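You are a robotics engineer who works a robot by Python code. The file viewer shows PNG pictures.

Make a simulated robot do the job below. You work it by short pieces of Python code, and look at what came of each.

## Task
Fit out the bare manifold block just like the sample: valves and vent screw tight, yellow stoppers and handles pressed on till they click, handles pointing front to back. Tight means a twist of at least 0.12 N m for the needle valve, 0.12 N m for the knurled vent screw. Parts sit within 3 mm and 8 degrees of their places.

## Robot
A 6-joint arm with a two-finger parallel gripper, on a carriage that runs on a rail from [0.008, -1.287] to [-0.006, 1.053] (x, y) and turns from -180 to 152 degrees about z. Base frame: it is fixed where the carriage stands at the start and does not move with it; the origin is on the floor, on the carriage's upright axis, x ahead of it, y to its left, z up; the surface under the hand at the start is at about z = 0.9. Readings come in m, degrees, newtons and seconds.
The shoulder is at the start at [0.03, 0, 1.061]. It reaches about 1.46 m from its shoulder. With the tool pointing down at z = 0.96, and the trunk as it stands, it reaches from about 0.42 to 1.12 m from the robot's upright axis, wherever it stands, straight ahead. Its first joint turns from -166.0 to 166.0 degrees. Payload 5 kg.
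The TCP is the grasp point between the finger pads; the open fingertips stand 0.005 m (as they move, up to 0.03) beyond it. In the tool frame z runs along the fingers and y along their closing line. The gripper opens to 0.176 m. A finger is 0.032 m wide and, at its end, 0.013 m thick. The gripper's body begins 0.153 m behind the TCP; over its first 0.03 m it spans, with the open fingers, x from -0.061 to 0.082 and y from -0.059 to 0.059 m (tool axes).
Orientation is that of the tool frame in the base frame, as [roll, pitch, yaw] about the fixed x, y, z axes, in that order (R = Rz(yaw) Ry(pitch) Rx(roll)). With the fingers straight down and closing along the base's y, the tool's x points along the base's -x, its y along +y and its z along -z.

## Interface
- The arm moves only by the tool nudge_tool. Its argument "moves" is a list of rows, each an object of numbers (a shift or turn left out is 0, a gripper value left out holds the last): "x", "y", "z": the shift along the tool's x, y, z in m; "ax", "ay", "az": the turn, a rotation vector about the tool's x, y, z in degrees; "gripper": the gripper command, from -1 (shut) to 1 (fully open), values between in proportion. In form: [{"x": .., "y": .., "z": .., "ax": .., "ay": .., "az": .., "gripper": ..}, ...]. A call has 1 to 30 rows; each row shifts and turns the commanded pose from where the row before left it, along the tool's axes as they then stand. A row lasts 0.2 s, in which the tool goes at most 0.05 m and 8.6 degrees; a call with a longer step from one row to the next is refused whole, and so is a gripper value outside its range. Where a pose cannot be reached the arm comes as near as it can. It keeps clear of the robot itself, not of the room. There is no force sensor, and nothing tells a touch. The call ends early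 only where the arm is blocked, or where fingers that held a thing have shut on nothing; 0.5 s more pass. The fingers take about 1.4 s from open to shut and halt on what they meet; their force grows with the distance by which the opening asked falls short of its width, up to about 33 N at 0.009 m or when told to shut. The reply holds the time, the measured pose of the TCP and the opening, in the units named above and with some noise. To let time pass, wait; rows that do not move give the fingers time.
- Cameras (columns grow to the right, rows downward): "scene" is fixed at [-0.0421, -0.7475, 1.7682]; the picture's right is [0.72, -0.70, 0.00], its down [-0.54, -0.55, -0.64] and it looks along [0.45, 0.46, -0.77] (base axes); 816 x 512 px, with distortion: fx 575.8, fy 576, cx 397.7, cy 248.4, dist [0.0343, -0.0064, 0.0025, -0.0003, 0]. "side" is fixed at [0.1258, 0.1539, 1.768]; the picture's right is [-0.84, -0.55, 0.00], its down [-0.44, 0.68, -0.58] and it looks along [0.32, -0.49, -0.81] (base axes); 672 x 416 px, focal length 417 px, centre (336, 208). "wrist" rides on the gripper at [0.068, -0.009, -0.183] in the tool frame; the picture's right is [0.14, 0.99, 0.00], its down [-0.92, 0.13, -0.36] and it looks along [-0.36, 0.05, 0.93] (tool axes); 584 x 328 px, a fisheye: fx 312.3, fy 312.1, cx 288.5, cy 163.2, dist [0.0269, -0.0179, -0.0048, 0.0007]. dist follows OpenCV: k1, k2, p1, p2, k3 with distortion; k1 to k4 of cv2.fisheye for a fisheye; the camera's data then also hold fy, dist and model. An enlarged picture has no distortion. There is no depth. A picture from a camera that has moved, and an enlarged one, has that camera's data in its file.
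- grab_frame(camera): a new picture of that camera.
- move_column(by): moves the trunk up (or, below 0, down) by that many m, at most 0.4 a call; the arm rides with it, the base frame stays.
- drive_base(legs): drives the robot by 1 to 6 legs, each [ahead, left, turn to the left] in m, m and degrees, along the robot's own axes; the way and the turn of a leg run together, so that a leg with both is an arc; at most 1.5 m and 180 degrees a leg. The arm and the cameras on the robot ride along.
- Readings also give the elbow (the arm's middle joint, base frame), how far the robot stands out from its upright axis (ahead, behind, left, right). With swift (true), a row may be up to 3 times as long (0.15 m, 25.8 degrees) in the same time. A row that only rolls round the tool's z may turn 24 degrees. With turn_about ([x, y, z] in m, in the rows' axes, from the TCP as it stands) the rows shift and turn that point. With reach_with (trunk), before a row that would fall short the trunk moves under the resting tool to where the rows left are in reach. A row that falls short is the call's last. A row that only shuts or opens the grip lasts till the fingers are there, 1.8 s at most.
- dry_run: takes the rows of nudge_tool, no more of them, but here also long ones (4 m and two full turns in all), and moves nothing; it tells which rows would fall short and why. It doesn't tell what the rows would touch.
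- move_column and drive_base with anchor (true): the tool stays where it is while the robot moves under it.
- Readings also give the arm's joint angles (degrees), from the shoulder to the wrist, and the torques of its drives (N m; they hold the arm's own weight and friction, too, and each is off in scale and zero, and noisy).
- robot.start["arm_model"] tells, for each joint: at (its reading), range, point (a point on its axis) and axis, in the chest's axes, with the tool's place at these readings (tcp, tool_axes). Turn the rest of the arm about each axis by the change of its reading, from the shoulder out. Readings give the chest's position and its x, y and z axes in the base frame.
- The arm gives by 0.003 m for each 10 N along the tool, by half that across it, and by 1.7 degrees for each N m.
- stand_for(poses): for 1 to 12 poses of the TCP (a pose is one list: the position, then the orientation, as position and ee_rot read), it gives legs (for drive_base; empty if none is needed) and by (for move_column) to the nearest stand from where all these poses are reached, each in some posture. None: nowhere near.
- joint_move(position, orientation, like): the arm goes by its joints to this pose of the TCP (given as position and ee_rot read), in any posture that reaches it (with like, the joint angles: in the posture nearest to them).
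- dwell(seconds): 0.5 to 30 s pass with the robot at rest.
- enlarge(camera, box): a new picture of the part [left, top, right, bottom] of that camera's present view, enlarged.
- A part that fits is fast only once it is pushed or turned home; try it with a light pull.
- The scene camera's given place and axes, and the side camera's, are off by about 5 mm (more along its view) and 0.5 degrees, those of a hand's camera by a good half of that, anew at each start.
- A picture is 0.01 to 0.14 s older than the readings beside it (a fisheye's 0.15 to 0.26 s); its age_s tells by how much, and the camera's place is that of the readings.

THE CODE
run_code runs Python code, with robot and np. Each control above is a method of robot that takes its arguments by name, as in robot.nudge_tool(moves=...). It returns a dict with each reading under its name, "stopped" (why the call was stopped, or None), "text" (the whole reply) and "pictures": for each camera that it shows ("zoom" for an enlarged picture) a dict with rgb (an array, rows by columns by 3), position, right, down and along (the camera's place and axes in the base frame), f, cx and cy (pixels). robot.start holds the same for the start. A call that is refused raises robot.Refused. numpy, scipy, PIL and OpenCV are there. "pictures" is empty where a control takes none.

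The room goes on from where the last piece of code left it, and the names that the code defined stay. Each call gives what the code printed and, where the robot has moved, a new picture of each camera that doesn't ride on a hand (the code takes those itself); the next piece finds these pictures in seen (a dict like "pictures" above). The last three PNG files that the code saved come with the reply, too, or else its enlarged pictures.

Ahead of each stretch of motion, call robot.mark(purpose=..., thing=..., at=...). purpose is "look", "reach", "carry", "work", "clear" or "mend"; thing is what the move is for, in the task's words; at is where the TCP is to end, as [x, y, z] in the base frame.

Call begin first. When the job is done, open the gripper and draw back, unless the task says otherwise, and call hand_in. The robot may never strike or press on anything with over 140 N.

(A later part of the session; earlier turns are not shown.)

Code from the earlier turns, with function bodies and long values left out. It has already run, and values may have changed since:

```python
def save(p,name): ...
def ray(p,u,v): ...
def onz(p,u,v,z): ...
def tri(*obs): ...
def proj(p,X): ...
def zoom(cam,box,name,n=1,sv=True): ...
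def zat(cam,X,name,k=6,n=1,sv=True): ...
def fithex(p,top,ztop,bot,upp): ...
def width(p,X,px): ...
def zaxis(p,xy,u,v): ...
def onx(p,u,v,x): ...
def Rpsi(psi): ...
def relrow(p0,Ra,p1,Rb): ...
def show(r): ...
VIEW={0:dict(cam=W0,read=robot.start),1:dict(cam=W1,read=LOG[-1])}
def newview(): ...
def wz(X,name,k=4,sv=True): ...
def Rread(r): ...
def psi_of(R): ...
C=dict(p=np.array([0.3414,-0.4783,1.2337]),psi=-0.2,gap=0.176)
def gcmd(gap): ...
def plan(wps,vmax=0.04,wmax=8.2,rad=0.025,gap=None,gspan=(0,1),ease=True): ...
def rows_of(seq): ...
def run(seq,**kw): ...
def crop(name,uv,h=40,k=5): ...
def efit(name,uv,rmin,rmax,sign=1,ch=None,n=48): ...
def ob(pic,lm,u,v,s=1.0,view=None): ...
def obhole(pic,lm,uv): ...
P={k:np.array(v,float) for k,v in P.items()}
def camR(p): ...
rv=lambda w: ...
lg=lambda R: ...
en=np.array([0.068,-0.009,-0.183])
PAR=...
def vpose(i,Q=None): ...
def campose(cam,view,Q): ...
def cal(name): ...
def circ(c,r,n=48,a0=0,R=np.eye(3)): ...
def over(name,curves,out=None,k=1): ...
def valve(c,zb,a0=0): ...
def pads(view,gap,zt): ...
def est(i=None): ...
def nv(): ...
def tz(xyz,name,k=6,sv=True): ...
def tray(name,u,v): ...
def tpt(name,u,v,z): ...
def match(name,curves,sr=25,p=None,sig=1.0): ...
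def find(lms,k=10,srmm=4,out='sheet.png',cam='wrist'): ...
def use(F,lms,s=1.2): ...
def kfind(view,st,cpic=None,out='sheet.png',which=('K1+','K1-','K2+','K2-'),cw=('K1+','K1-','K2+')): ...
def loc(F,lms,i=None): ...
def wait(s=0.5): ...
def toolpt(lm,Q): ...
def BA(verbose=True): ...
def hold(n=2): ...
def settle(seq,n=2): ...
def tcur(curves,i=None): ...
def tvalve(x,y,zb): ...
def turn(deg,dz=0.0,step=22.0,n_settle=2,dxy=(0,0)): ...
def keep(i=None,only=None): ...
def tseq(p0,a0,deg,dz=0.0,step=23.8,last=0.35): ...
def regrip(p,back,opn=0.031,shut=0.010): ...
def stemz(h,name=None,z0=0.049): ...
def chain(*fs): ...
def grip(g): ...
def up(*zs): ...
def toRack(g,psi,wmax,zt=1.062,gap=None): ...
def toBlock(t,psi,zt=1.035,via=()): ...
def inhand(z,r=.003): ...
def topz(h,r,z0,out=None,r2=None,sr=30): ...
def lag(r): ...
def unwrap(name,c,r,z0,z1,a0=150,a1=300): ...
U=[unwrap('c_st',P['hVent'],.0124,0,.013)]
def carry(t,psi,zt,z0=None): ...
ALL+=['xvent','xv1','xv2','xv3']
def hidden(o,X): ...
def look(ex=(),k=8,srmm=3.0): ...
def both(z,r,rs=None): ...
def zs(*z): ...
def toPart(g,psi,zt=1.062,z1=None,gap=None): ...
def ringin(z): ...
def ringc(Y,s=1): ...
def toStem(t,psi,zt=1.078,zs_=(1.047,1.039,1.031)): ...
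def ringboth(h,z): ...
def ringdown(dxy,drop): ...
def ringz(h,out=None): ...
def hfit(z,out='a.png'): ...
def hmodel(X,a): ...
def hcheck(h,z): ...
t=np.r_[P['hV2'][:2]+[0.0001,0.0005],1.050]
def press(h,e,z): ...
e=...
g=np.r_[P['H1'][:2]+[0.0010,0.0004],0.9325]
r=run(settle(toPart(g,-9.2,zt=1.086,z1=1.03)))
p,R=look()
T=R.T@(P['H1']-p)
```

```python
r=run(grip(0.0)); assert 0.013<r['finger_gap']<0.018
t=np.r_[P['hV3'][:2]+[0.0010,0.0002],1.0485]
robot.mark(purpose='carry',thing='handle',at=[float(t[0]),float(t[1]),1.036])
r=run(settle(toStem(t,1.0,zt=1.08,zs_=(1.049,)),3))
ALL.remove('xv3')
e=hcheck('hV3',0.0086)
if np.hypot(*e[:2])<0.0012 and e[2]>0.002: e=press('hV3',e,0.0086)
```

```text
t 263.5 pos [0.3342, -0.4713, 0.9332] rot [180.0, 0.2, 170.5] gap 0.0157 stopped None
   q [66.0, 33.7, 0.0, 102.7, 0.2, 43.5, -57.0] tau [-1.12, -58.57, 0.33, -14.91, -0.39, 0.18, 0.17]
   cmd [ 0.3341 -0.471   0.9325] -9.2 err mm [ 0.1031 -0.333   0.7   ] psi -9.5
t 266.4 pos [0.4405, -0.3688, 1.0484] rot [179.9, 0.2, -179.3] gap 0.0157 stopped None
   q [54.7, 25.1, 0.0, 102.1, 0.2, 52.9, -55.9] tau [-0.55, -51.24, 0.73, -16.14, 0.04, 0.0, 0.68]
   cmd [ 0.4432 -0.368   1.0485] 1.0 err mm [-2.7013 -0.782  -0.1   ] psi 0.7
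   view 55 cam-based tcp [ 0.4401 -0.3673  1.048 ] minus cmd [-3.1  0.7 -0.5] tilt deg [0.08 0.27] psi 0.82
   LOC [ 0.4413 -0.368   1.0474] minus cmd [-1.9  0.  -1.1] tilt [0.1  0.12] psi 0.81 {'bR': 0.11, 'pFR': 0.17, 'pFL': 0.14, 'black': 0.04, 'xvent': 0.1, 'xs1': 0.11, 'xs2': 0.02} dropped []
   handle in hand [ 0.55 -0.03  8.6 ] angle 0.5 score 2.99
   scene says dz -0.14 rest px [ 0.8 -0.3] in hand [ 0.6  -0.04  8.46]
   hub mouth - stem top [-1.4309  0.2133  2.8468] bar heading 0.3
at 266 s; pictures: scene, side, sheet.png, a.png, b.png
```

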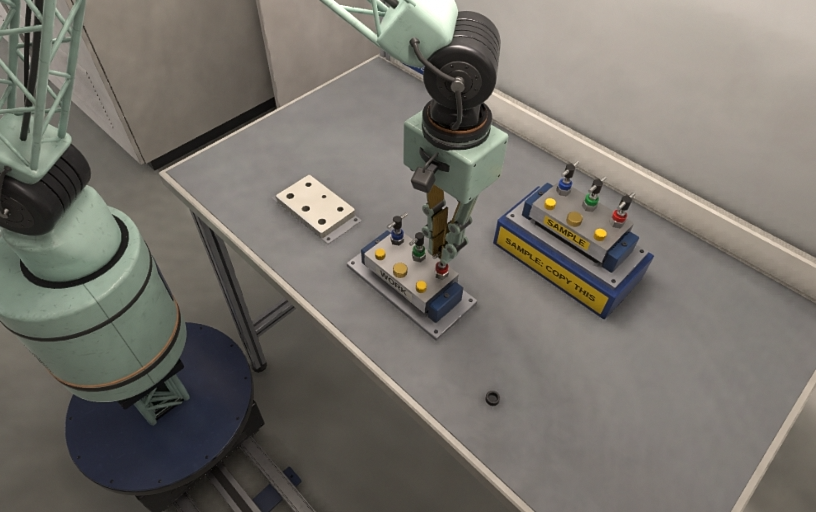

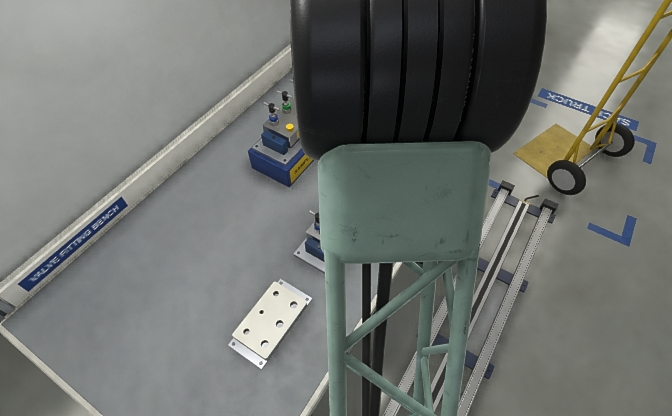

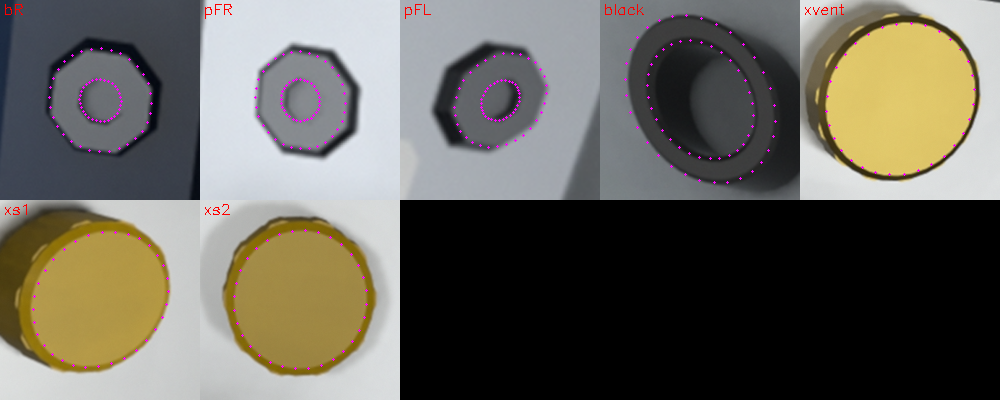

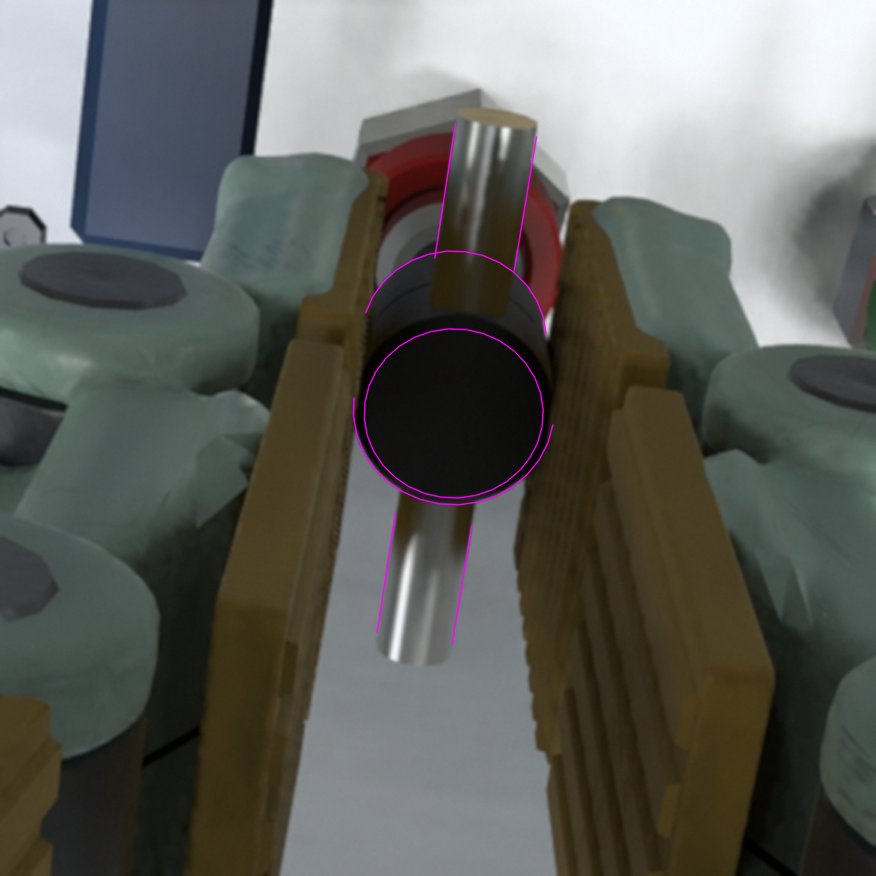

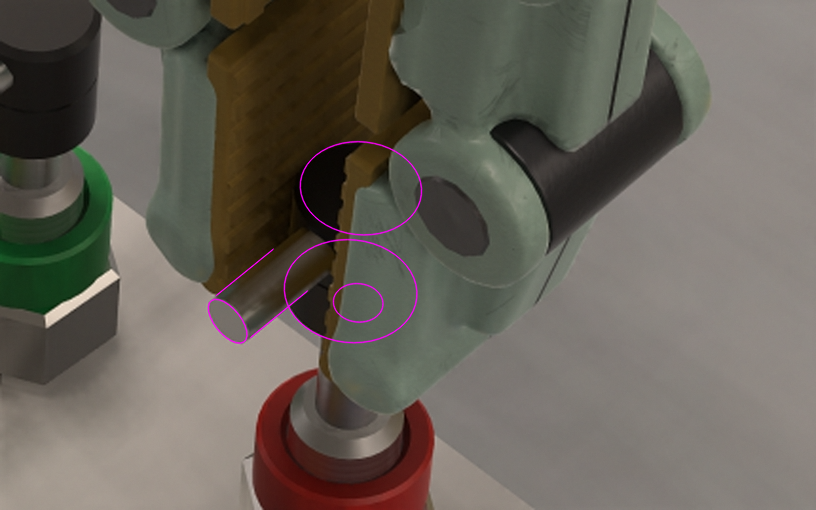

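```python
e=press('hV3',e*[0.9,0.9,1],0.0085)
```

```text
t 268.1 pos [0.4423, -0.3692, 1.0359] rot [179.8, 0.2, -179.3] gap 0.0157 stopped None
   q [54.6, 25.9, 0.0, 102.6, 0.3, 51.6, -55.9] tau [-1.57, -46.28, -0.69, -15.73, -0.01, -1.98, 0.49]
   cmd [ 0.4445 -0.3682  1.0303] 1.0 err mm [-2.1892 -0.9901  5.6468] psi 0.7
   view 56 cam-based tcp [ 0.4433 -0.3685  1.0347] minus cmd [-1.2 -0.3  4.5] tilt deg [0.12 0.24] psi 0.85
   LOC [ 0.4431 -0.3683  1.0348] minus cmd [-1.4 -0.1  4.5] tilt [0.09 0.2 ] psi 0.81 {'bR': 0.05, 'pFR': 0.1, 'pFL': 0.12, 'xvent': 0.15, 'xs1': 0.11, 'xs2': 0.04} dropped []
   handle in hand [0.01 0.04 8.5 ] angle 1.0 score 2.67
   scene says dz -0.7 rest px [ 0.8 -0.3] in hand [0.25 0.01 7.8 ]
   hub mouth - stem top [ 0.7092  0.0253 -9.0976] bar heading -0.2
t 269.0 pos [0.4421, -0.3691, 1.0359] rot [179.8, 0.2, -179.3] gap 0.0157 stopped None
   q [54.6, 25.8, 0.0, 102.6, 0.2, 51.7, -55.8] tau [-2.76, -56.6, 0.63, -21.69, 0.16, -1.56, 0.83]
   cmd [ 0.4445 -0.3682  1.0367] 1.0 err mm [-2.3892 -0.8901 -0.7677] psi 0.7
   view 57 cam-based tcp [ 0.4431 -0.3685  1.0347] minus cmd [-1.3 -0.3 -1.9] tilt deg [0.05 0.26] psi 0.85
   LOC [ 0.4429 -0.3682  1.0345] minus cmd [-1.6 -0.  -2.2] tilt [0.06 0.24] psi 0.81 {'bR': 0.06, 'pFR': 0.11, 'pFL': 0.09, 'xvent': 0.11, 'xs1': 0.14, 'xs2': 0.04} dropped []
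   handle in hand [0.49 0.05 8.5 ] angle 1.0 score 2.94
   scene says dz -0.56 rest px [ 1.8 -0.6] in hand [0.68 0.02 7.94]
   hub mouth - stem top [ 0.0257  0.1209 -9.4893] bar heading -0.2
at 269 s; pictures: scene, side, sheet.png, a.png, b.png
```

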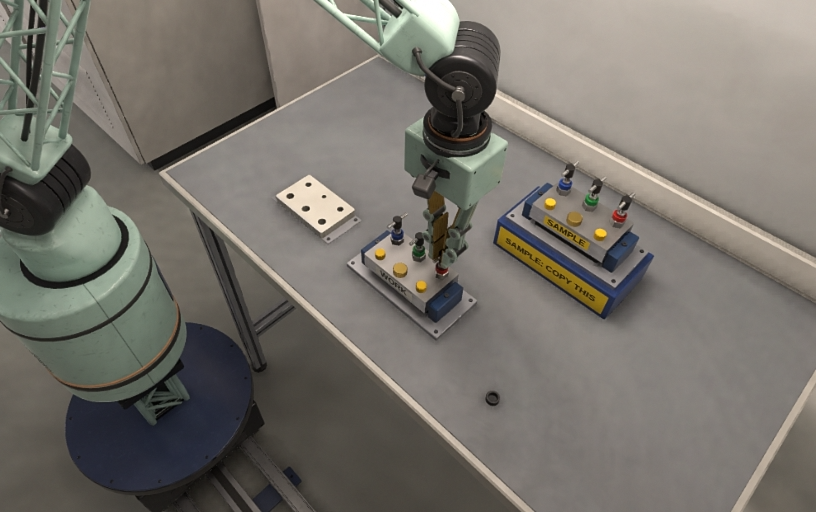

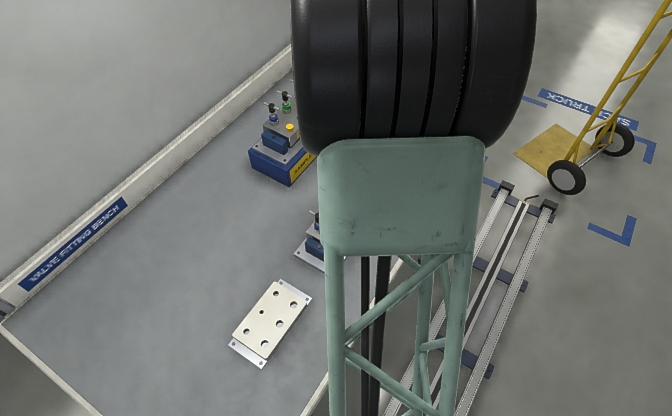

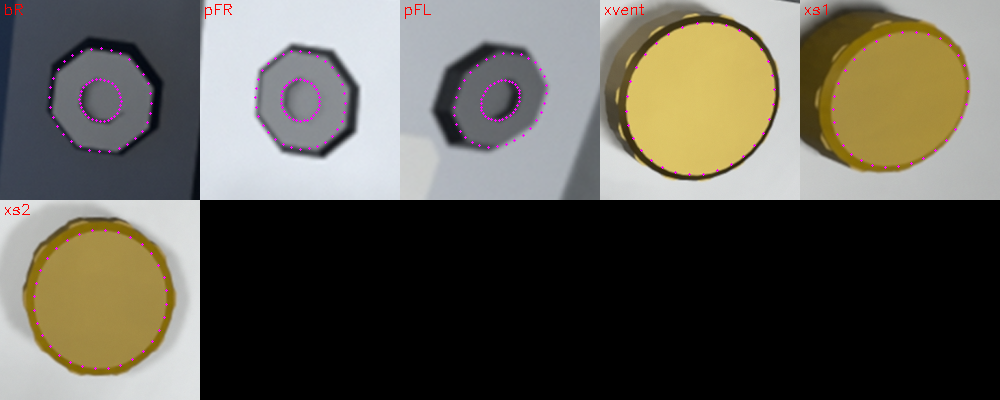

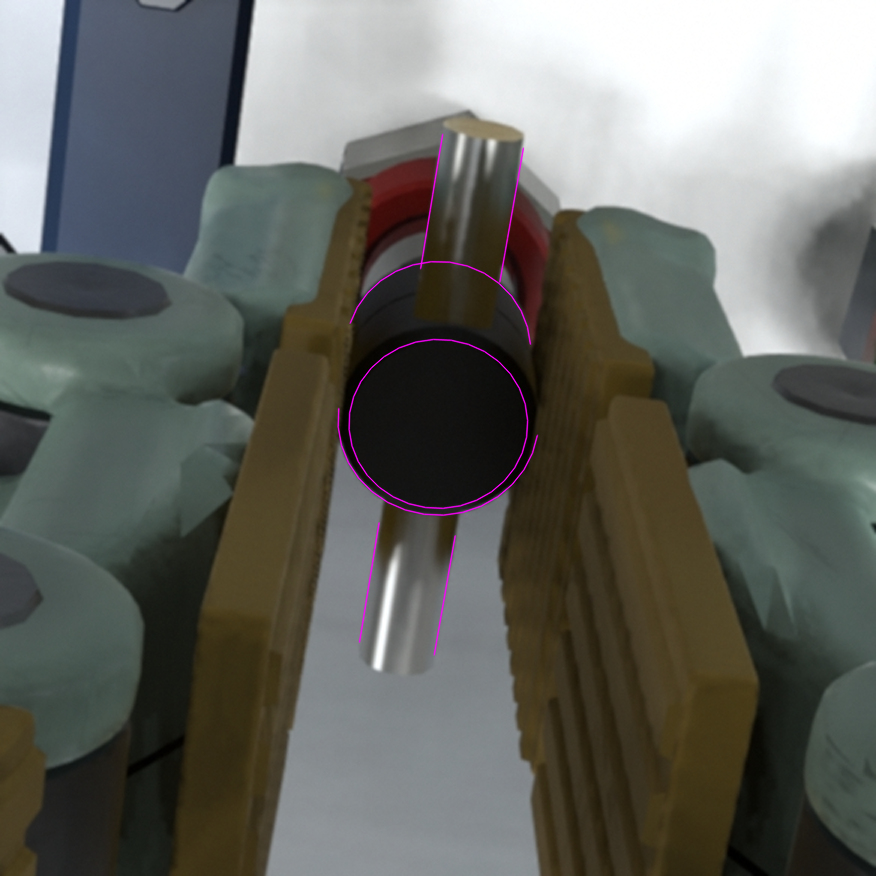

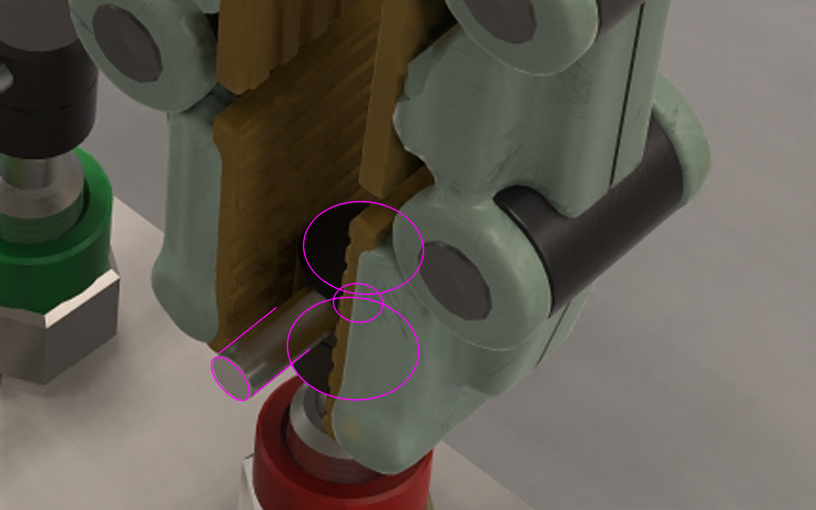

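```python
end=[0.444,-0.375,1.20]
robot.mark(purpose='clear',thing='handle',at=end)
r=run(settle(chain(lambda:grip(0.028),lambda:plan([([*C['p'][:2],1.09],C['psi']),(end,C['psi'])],vmax=0.03,gap=0.176,gspan=(.35,1))),4))
for h in('hV1','hV2','hV3'): topz(h,.0072,.06); ringz(h)
for h in('hS1','hS2'): topz(h,.0081,.013)
topz('hVent',.0116,.013)
p,R=look()
wz([0.42,-0.314,1.0],'fin',k=3,sv=False); i=max(VIEW)
over('w%d_fin'%i,[P[h]+[0,0,.0555]+np.array([[-.03,0,0],[.03,0,0]]) for h in('hV1','hV2','hV3')],'a.png',k=1.5)
zat('scene',[0.425,-0.314,0.99],'c_fin',k=6); zat('scene',[0.67,-0.478,1.05],'c_fin_s',k=5);
```

```text
t 272.0 pos [0.4437, -0.3751, 1.2017] rot [179.9, 0.0, -179.2] gap 0.1761 stopped None
   q [54.7, 20.4, 0.0, 89.8, -0.1, 69.9, -55.8] tau [-2.26, -50.94, 1.02, -18.78, -0.11, 0.25, 0.15]
   cmd [ 0.444 -0.375  1.2  ] 1.0 err mm [-0.3 -0.1  1.7] psi 0.8
   top rel. hole mm [ 0.1  -0.1  60.44] score 3.05
   ring top rel. hole [ 0.25 -0.25 24.03]
   top rel. hole mm [ 0.11 -0.12 60.5 ] score 2.84
   ring top rel. hole [-0.13  0.14 24.51]
   top rel. hole mm [ 0.09 -0.11 60.57] score 2.83
   ring top rel. hole [ 0.02 -0.03 24.66]
   top rel. hole mm [-0.05  0.04 12.28] score 3.65
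   top rel. hole mm [ 0.03 -0.03 12.3 ] score 3.38
   top rel. hole mm [-0.02  0.02 12.39] score 4.42
   view 58 cam-based tcp [ 0.444  -0.3756  1.2016] minus cmd [-0.  -0.6  1.6] tilt deg [-0.03  0.03] psi 0.83
   LOC [ 0.4438 -0.3743  1.2003] minus cmd [-0.2  0.7  0.3] tilt [-0.08  0.03] psi 0.84 {'bR': 0.16, 'pFR': 0.35, 'pBR': 0.44, 'pFL': 0.04, 'black': 0.17, 'xvent': 0.23, 'xs1': 0.26, 'xs2': 0.13} dropped []
at 272 s; pictures: scene, side, a.png, c_fin.png, c_fin_s.png
```

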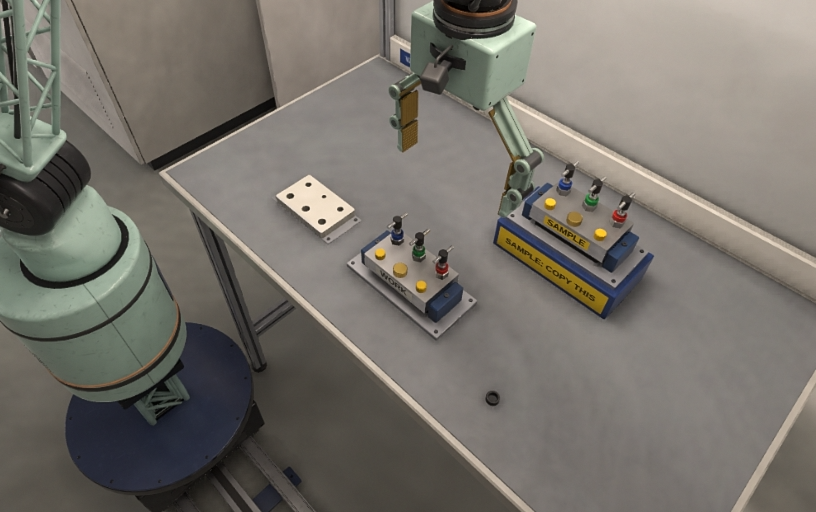

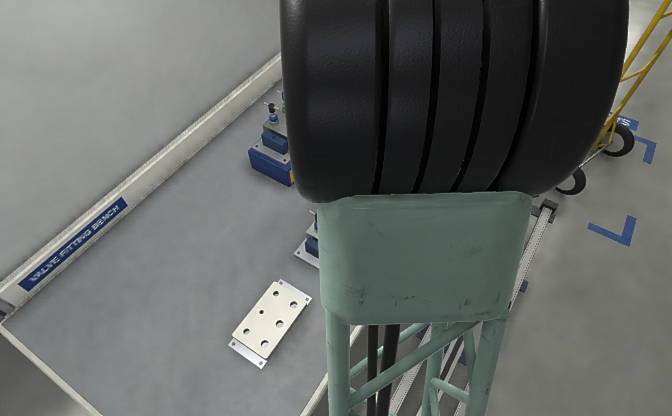

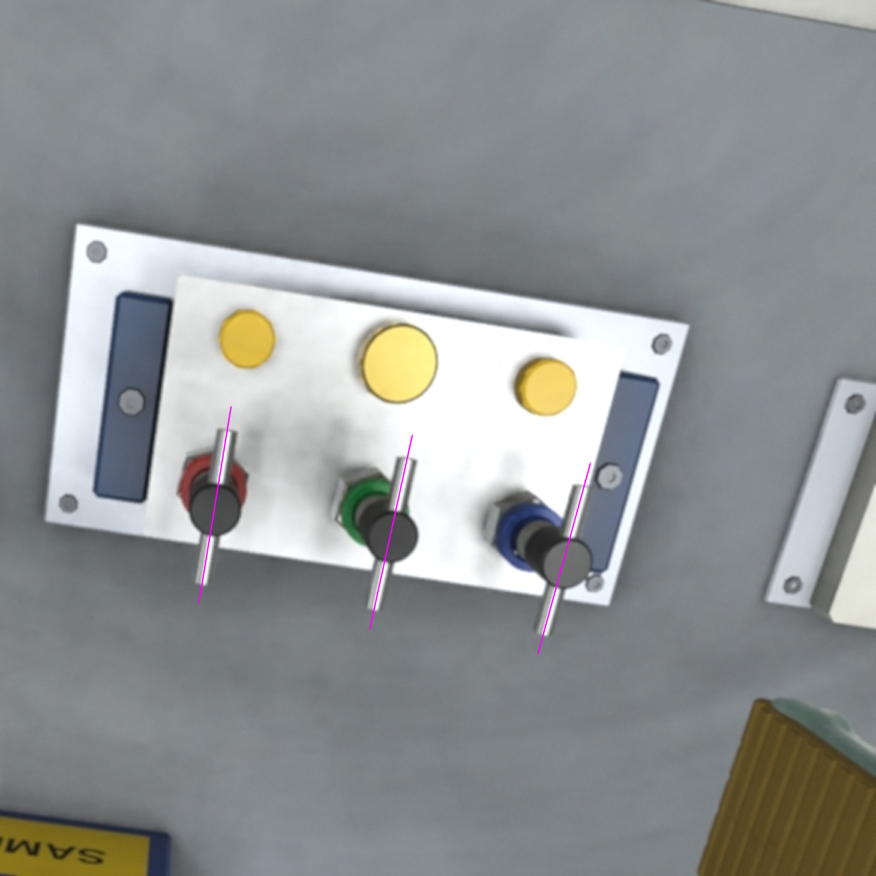

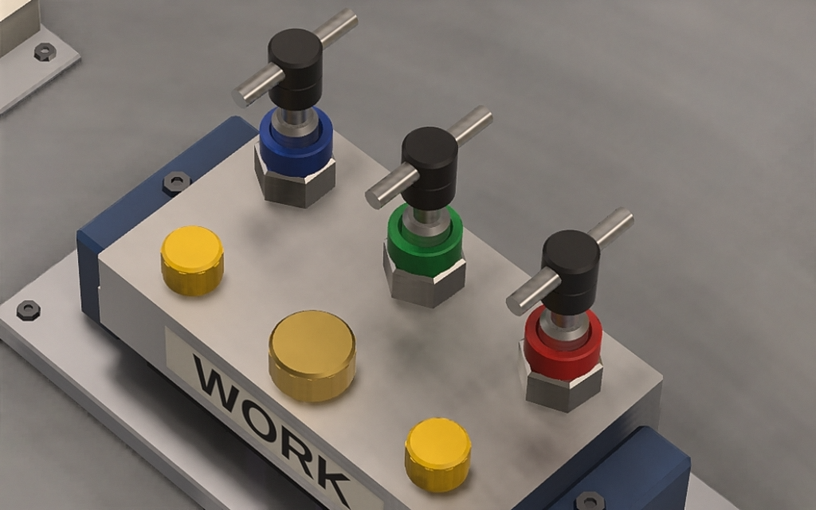

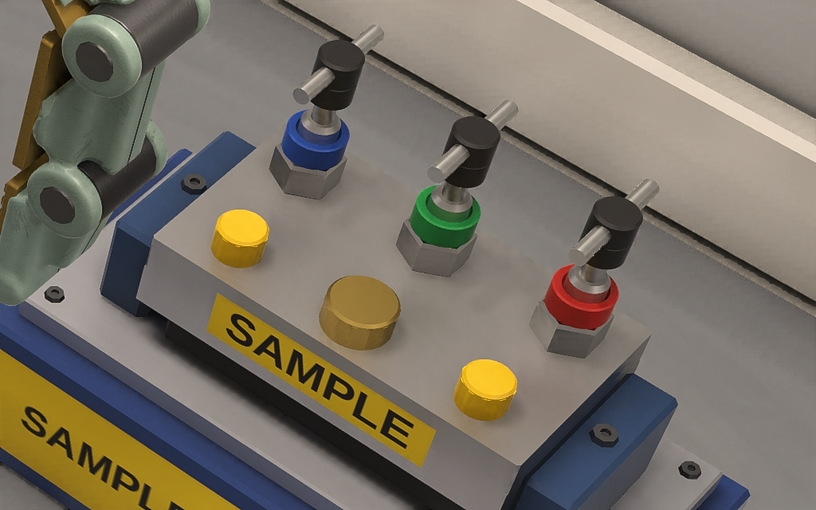

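```python
topz('hVent',.0116,.013,'b.png'); save(np.vstack(U+[(unwrap('c_st',P['hVent'],.0124,0,.013))]),'a.png')
cur=[circ(P[h]+[0,0,.0013],.0127,6,a) for h,a in(('hV1',-60.5),('hV2',-63.4),('hV3',-126))]
over('c_fin',cur,'c.png',k=2);
```

```text
top rel. hole mm [-0.02  0.02 12.39] score 4.42
at 272 s; pictures: b.png, a.png, c.png
```

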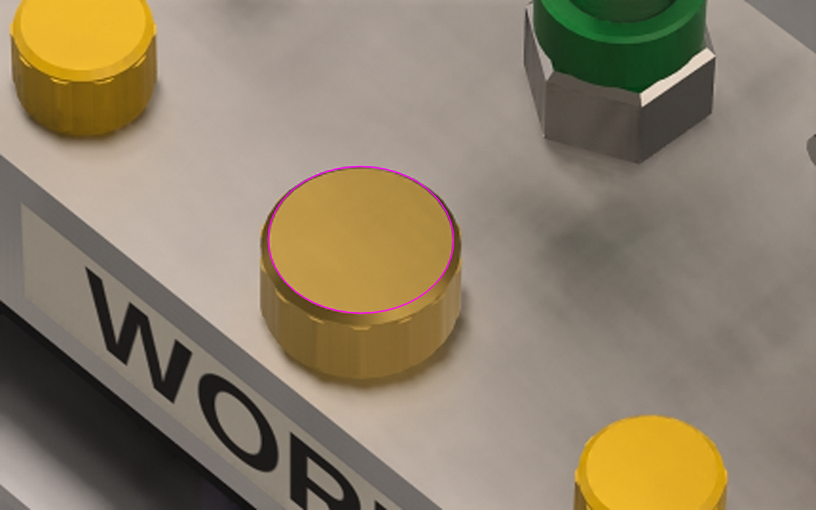

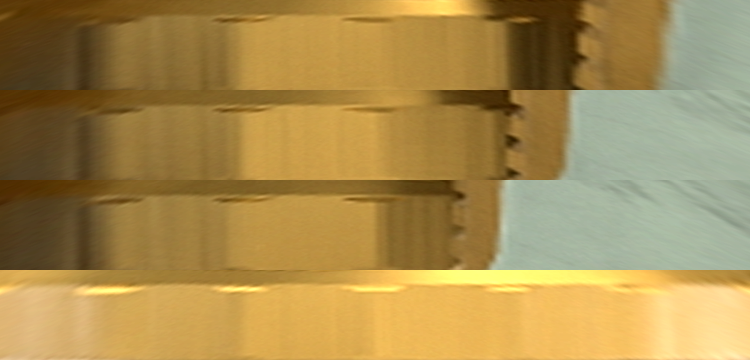

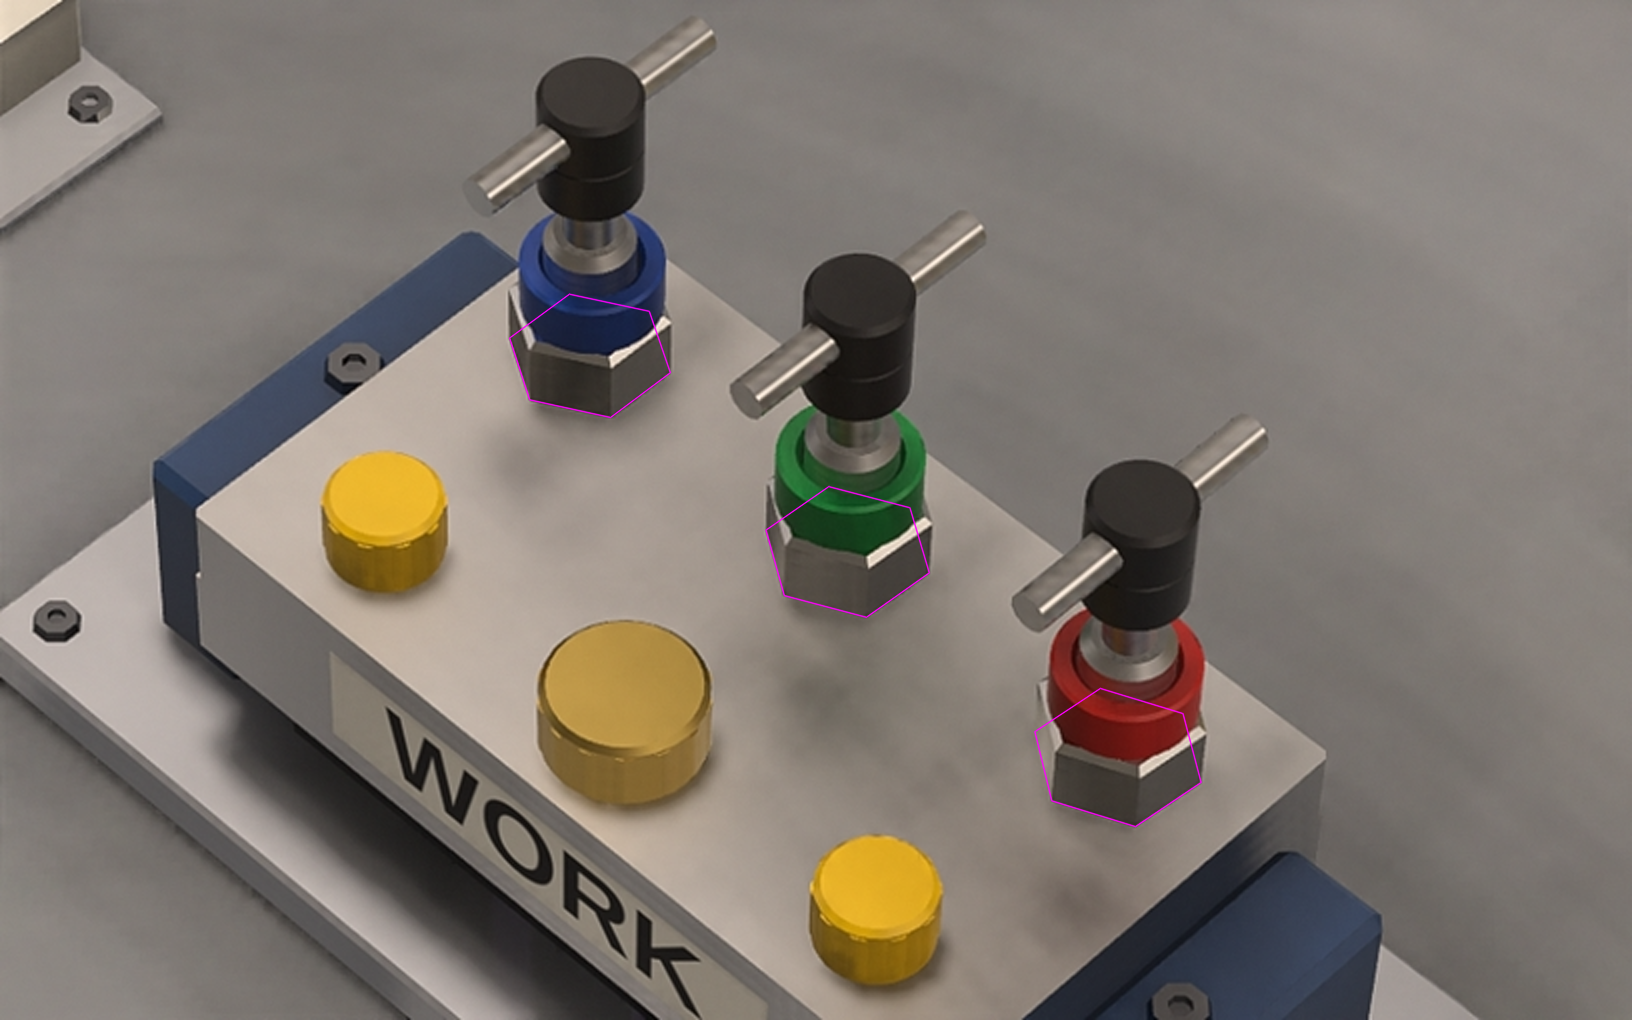

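Request:
hand_in()

```text
Handed in.
```

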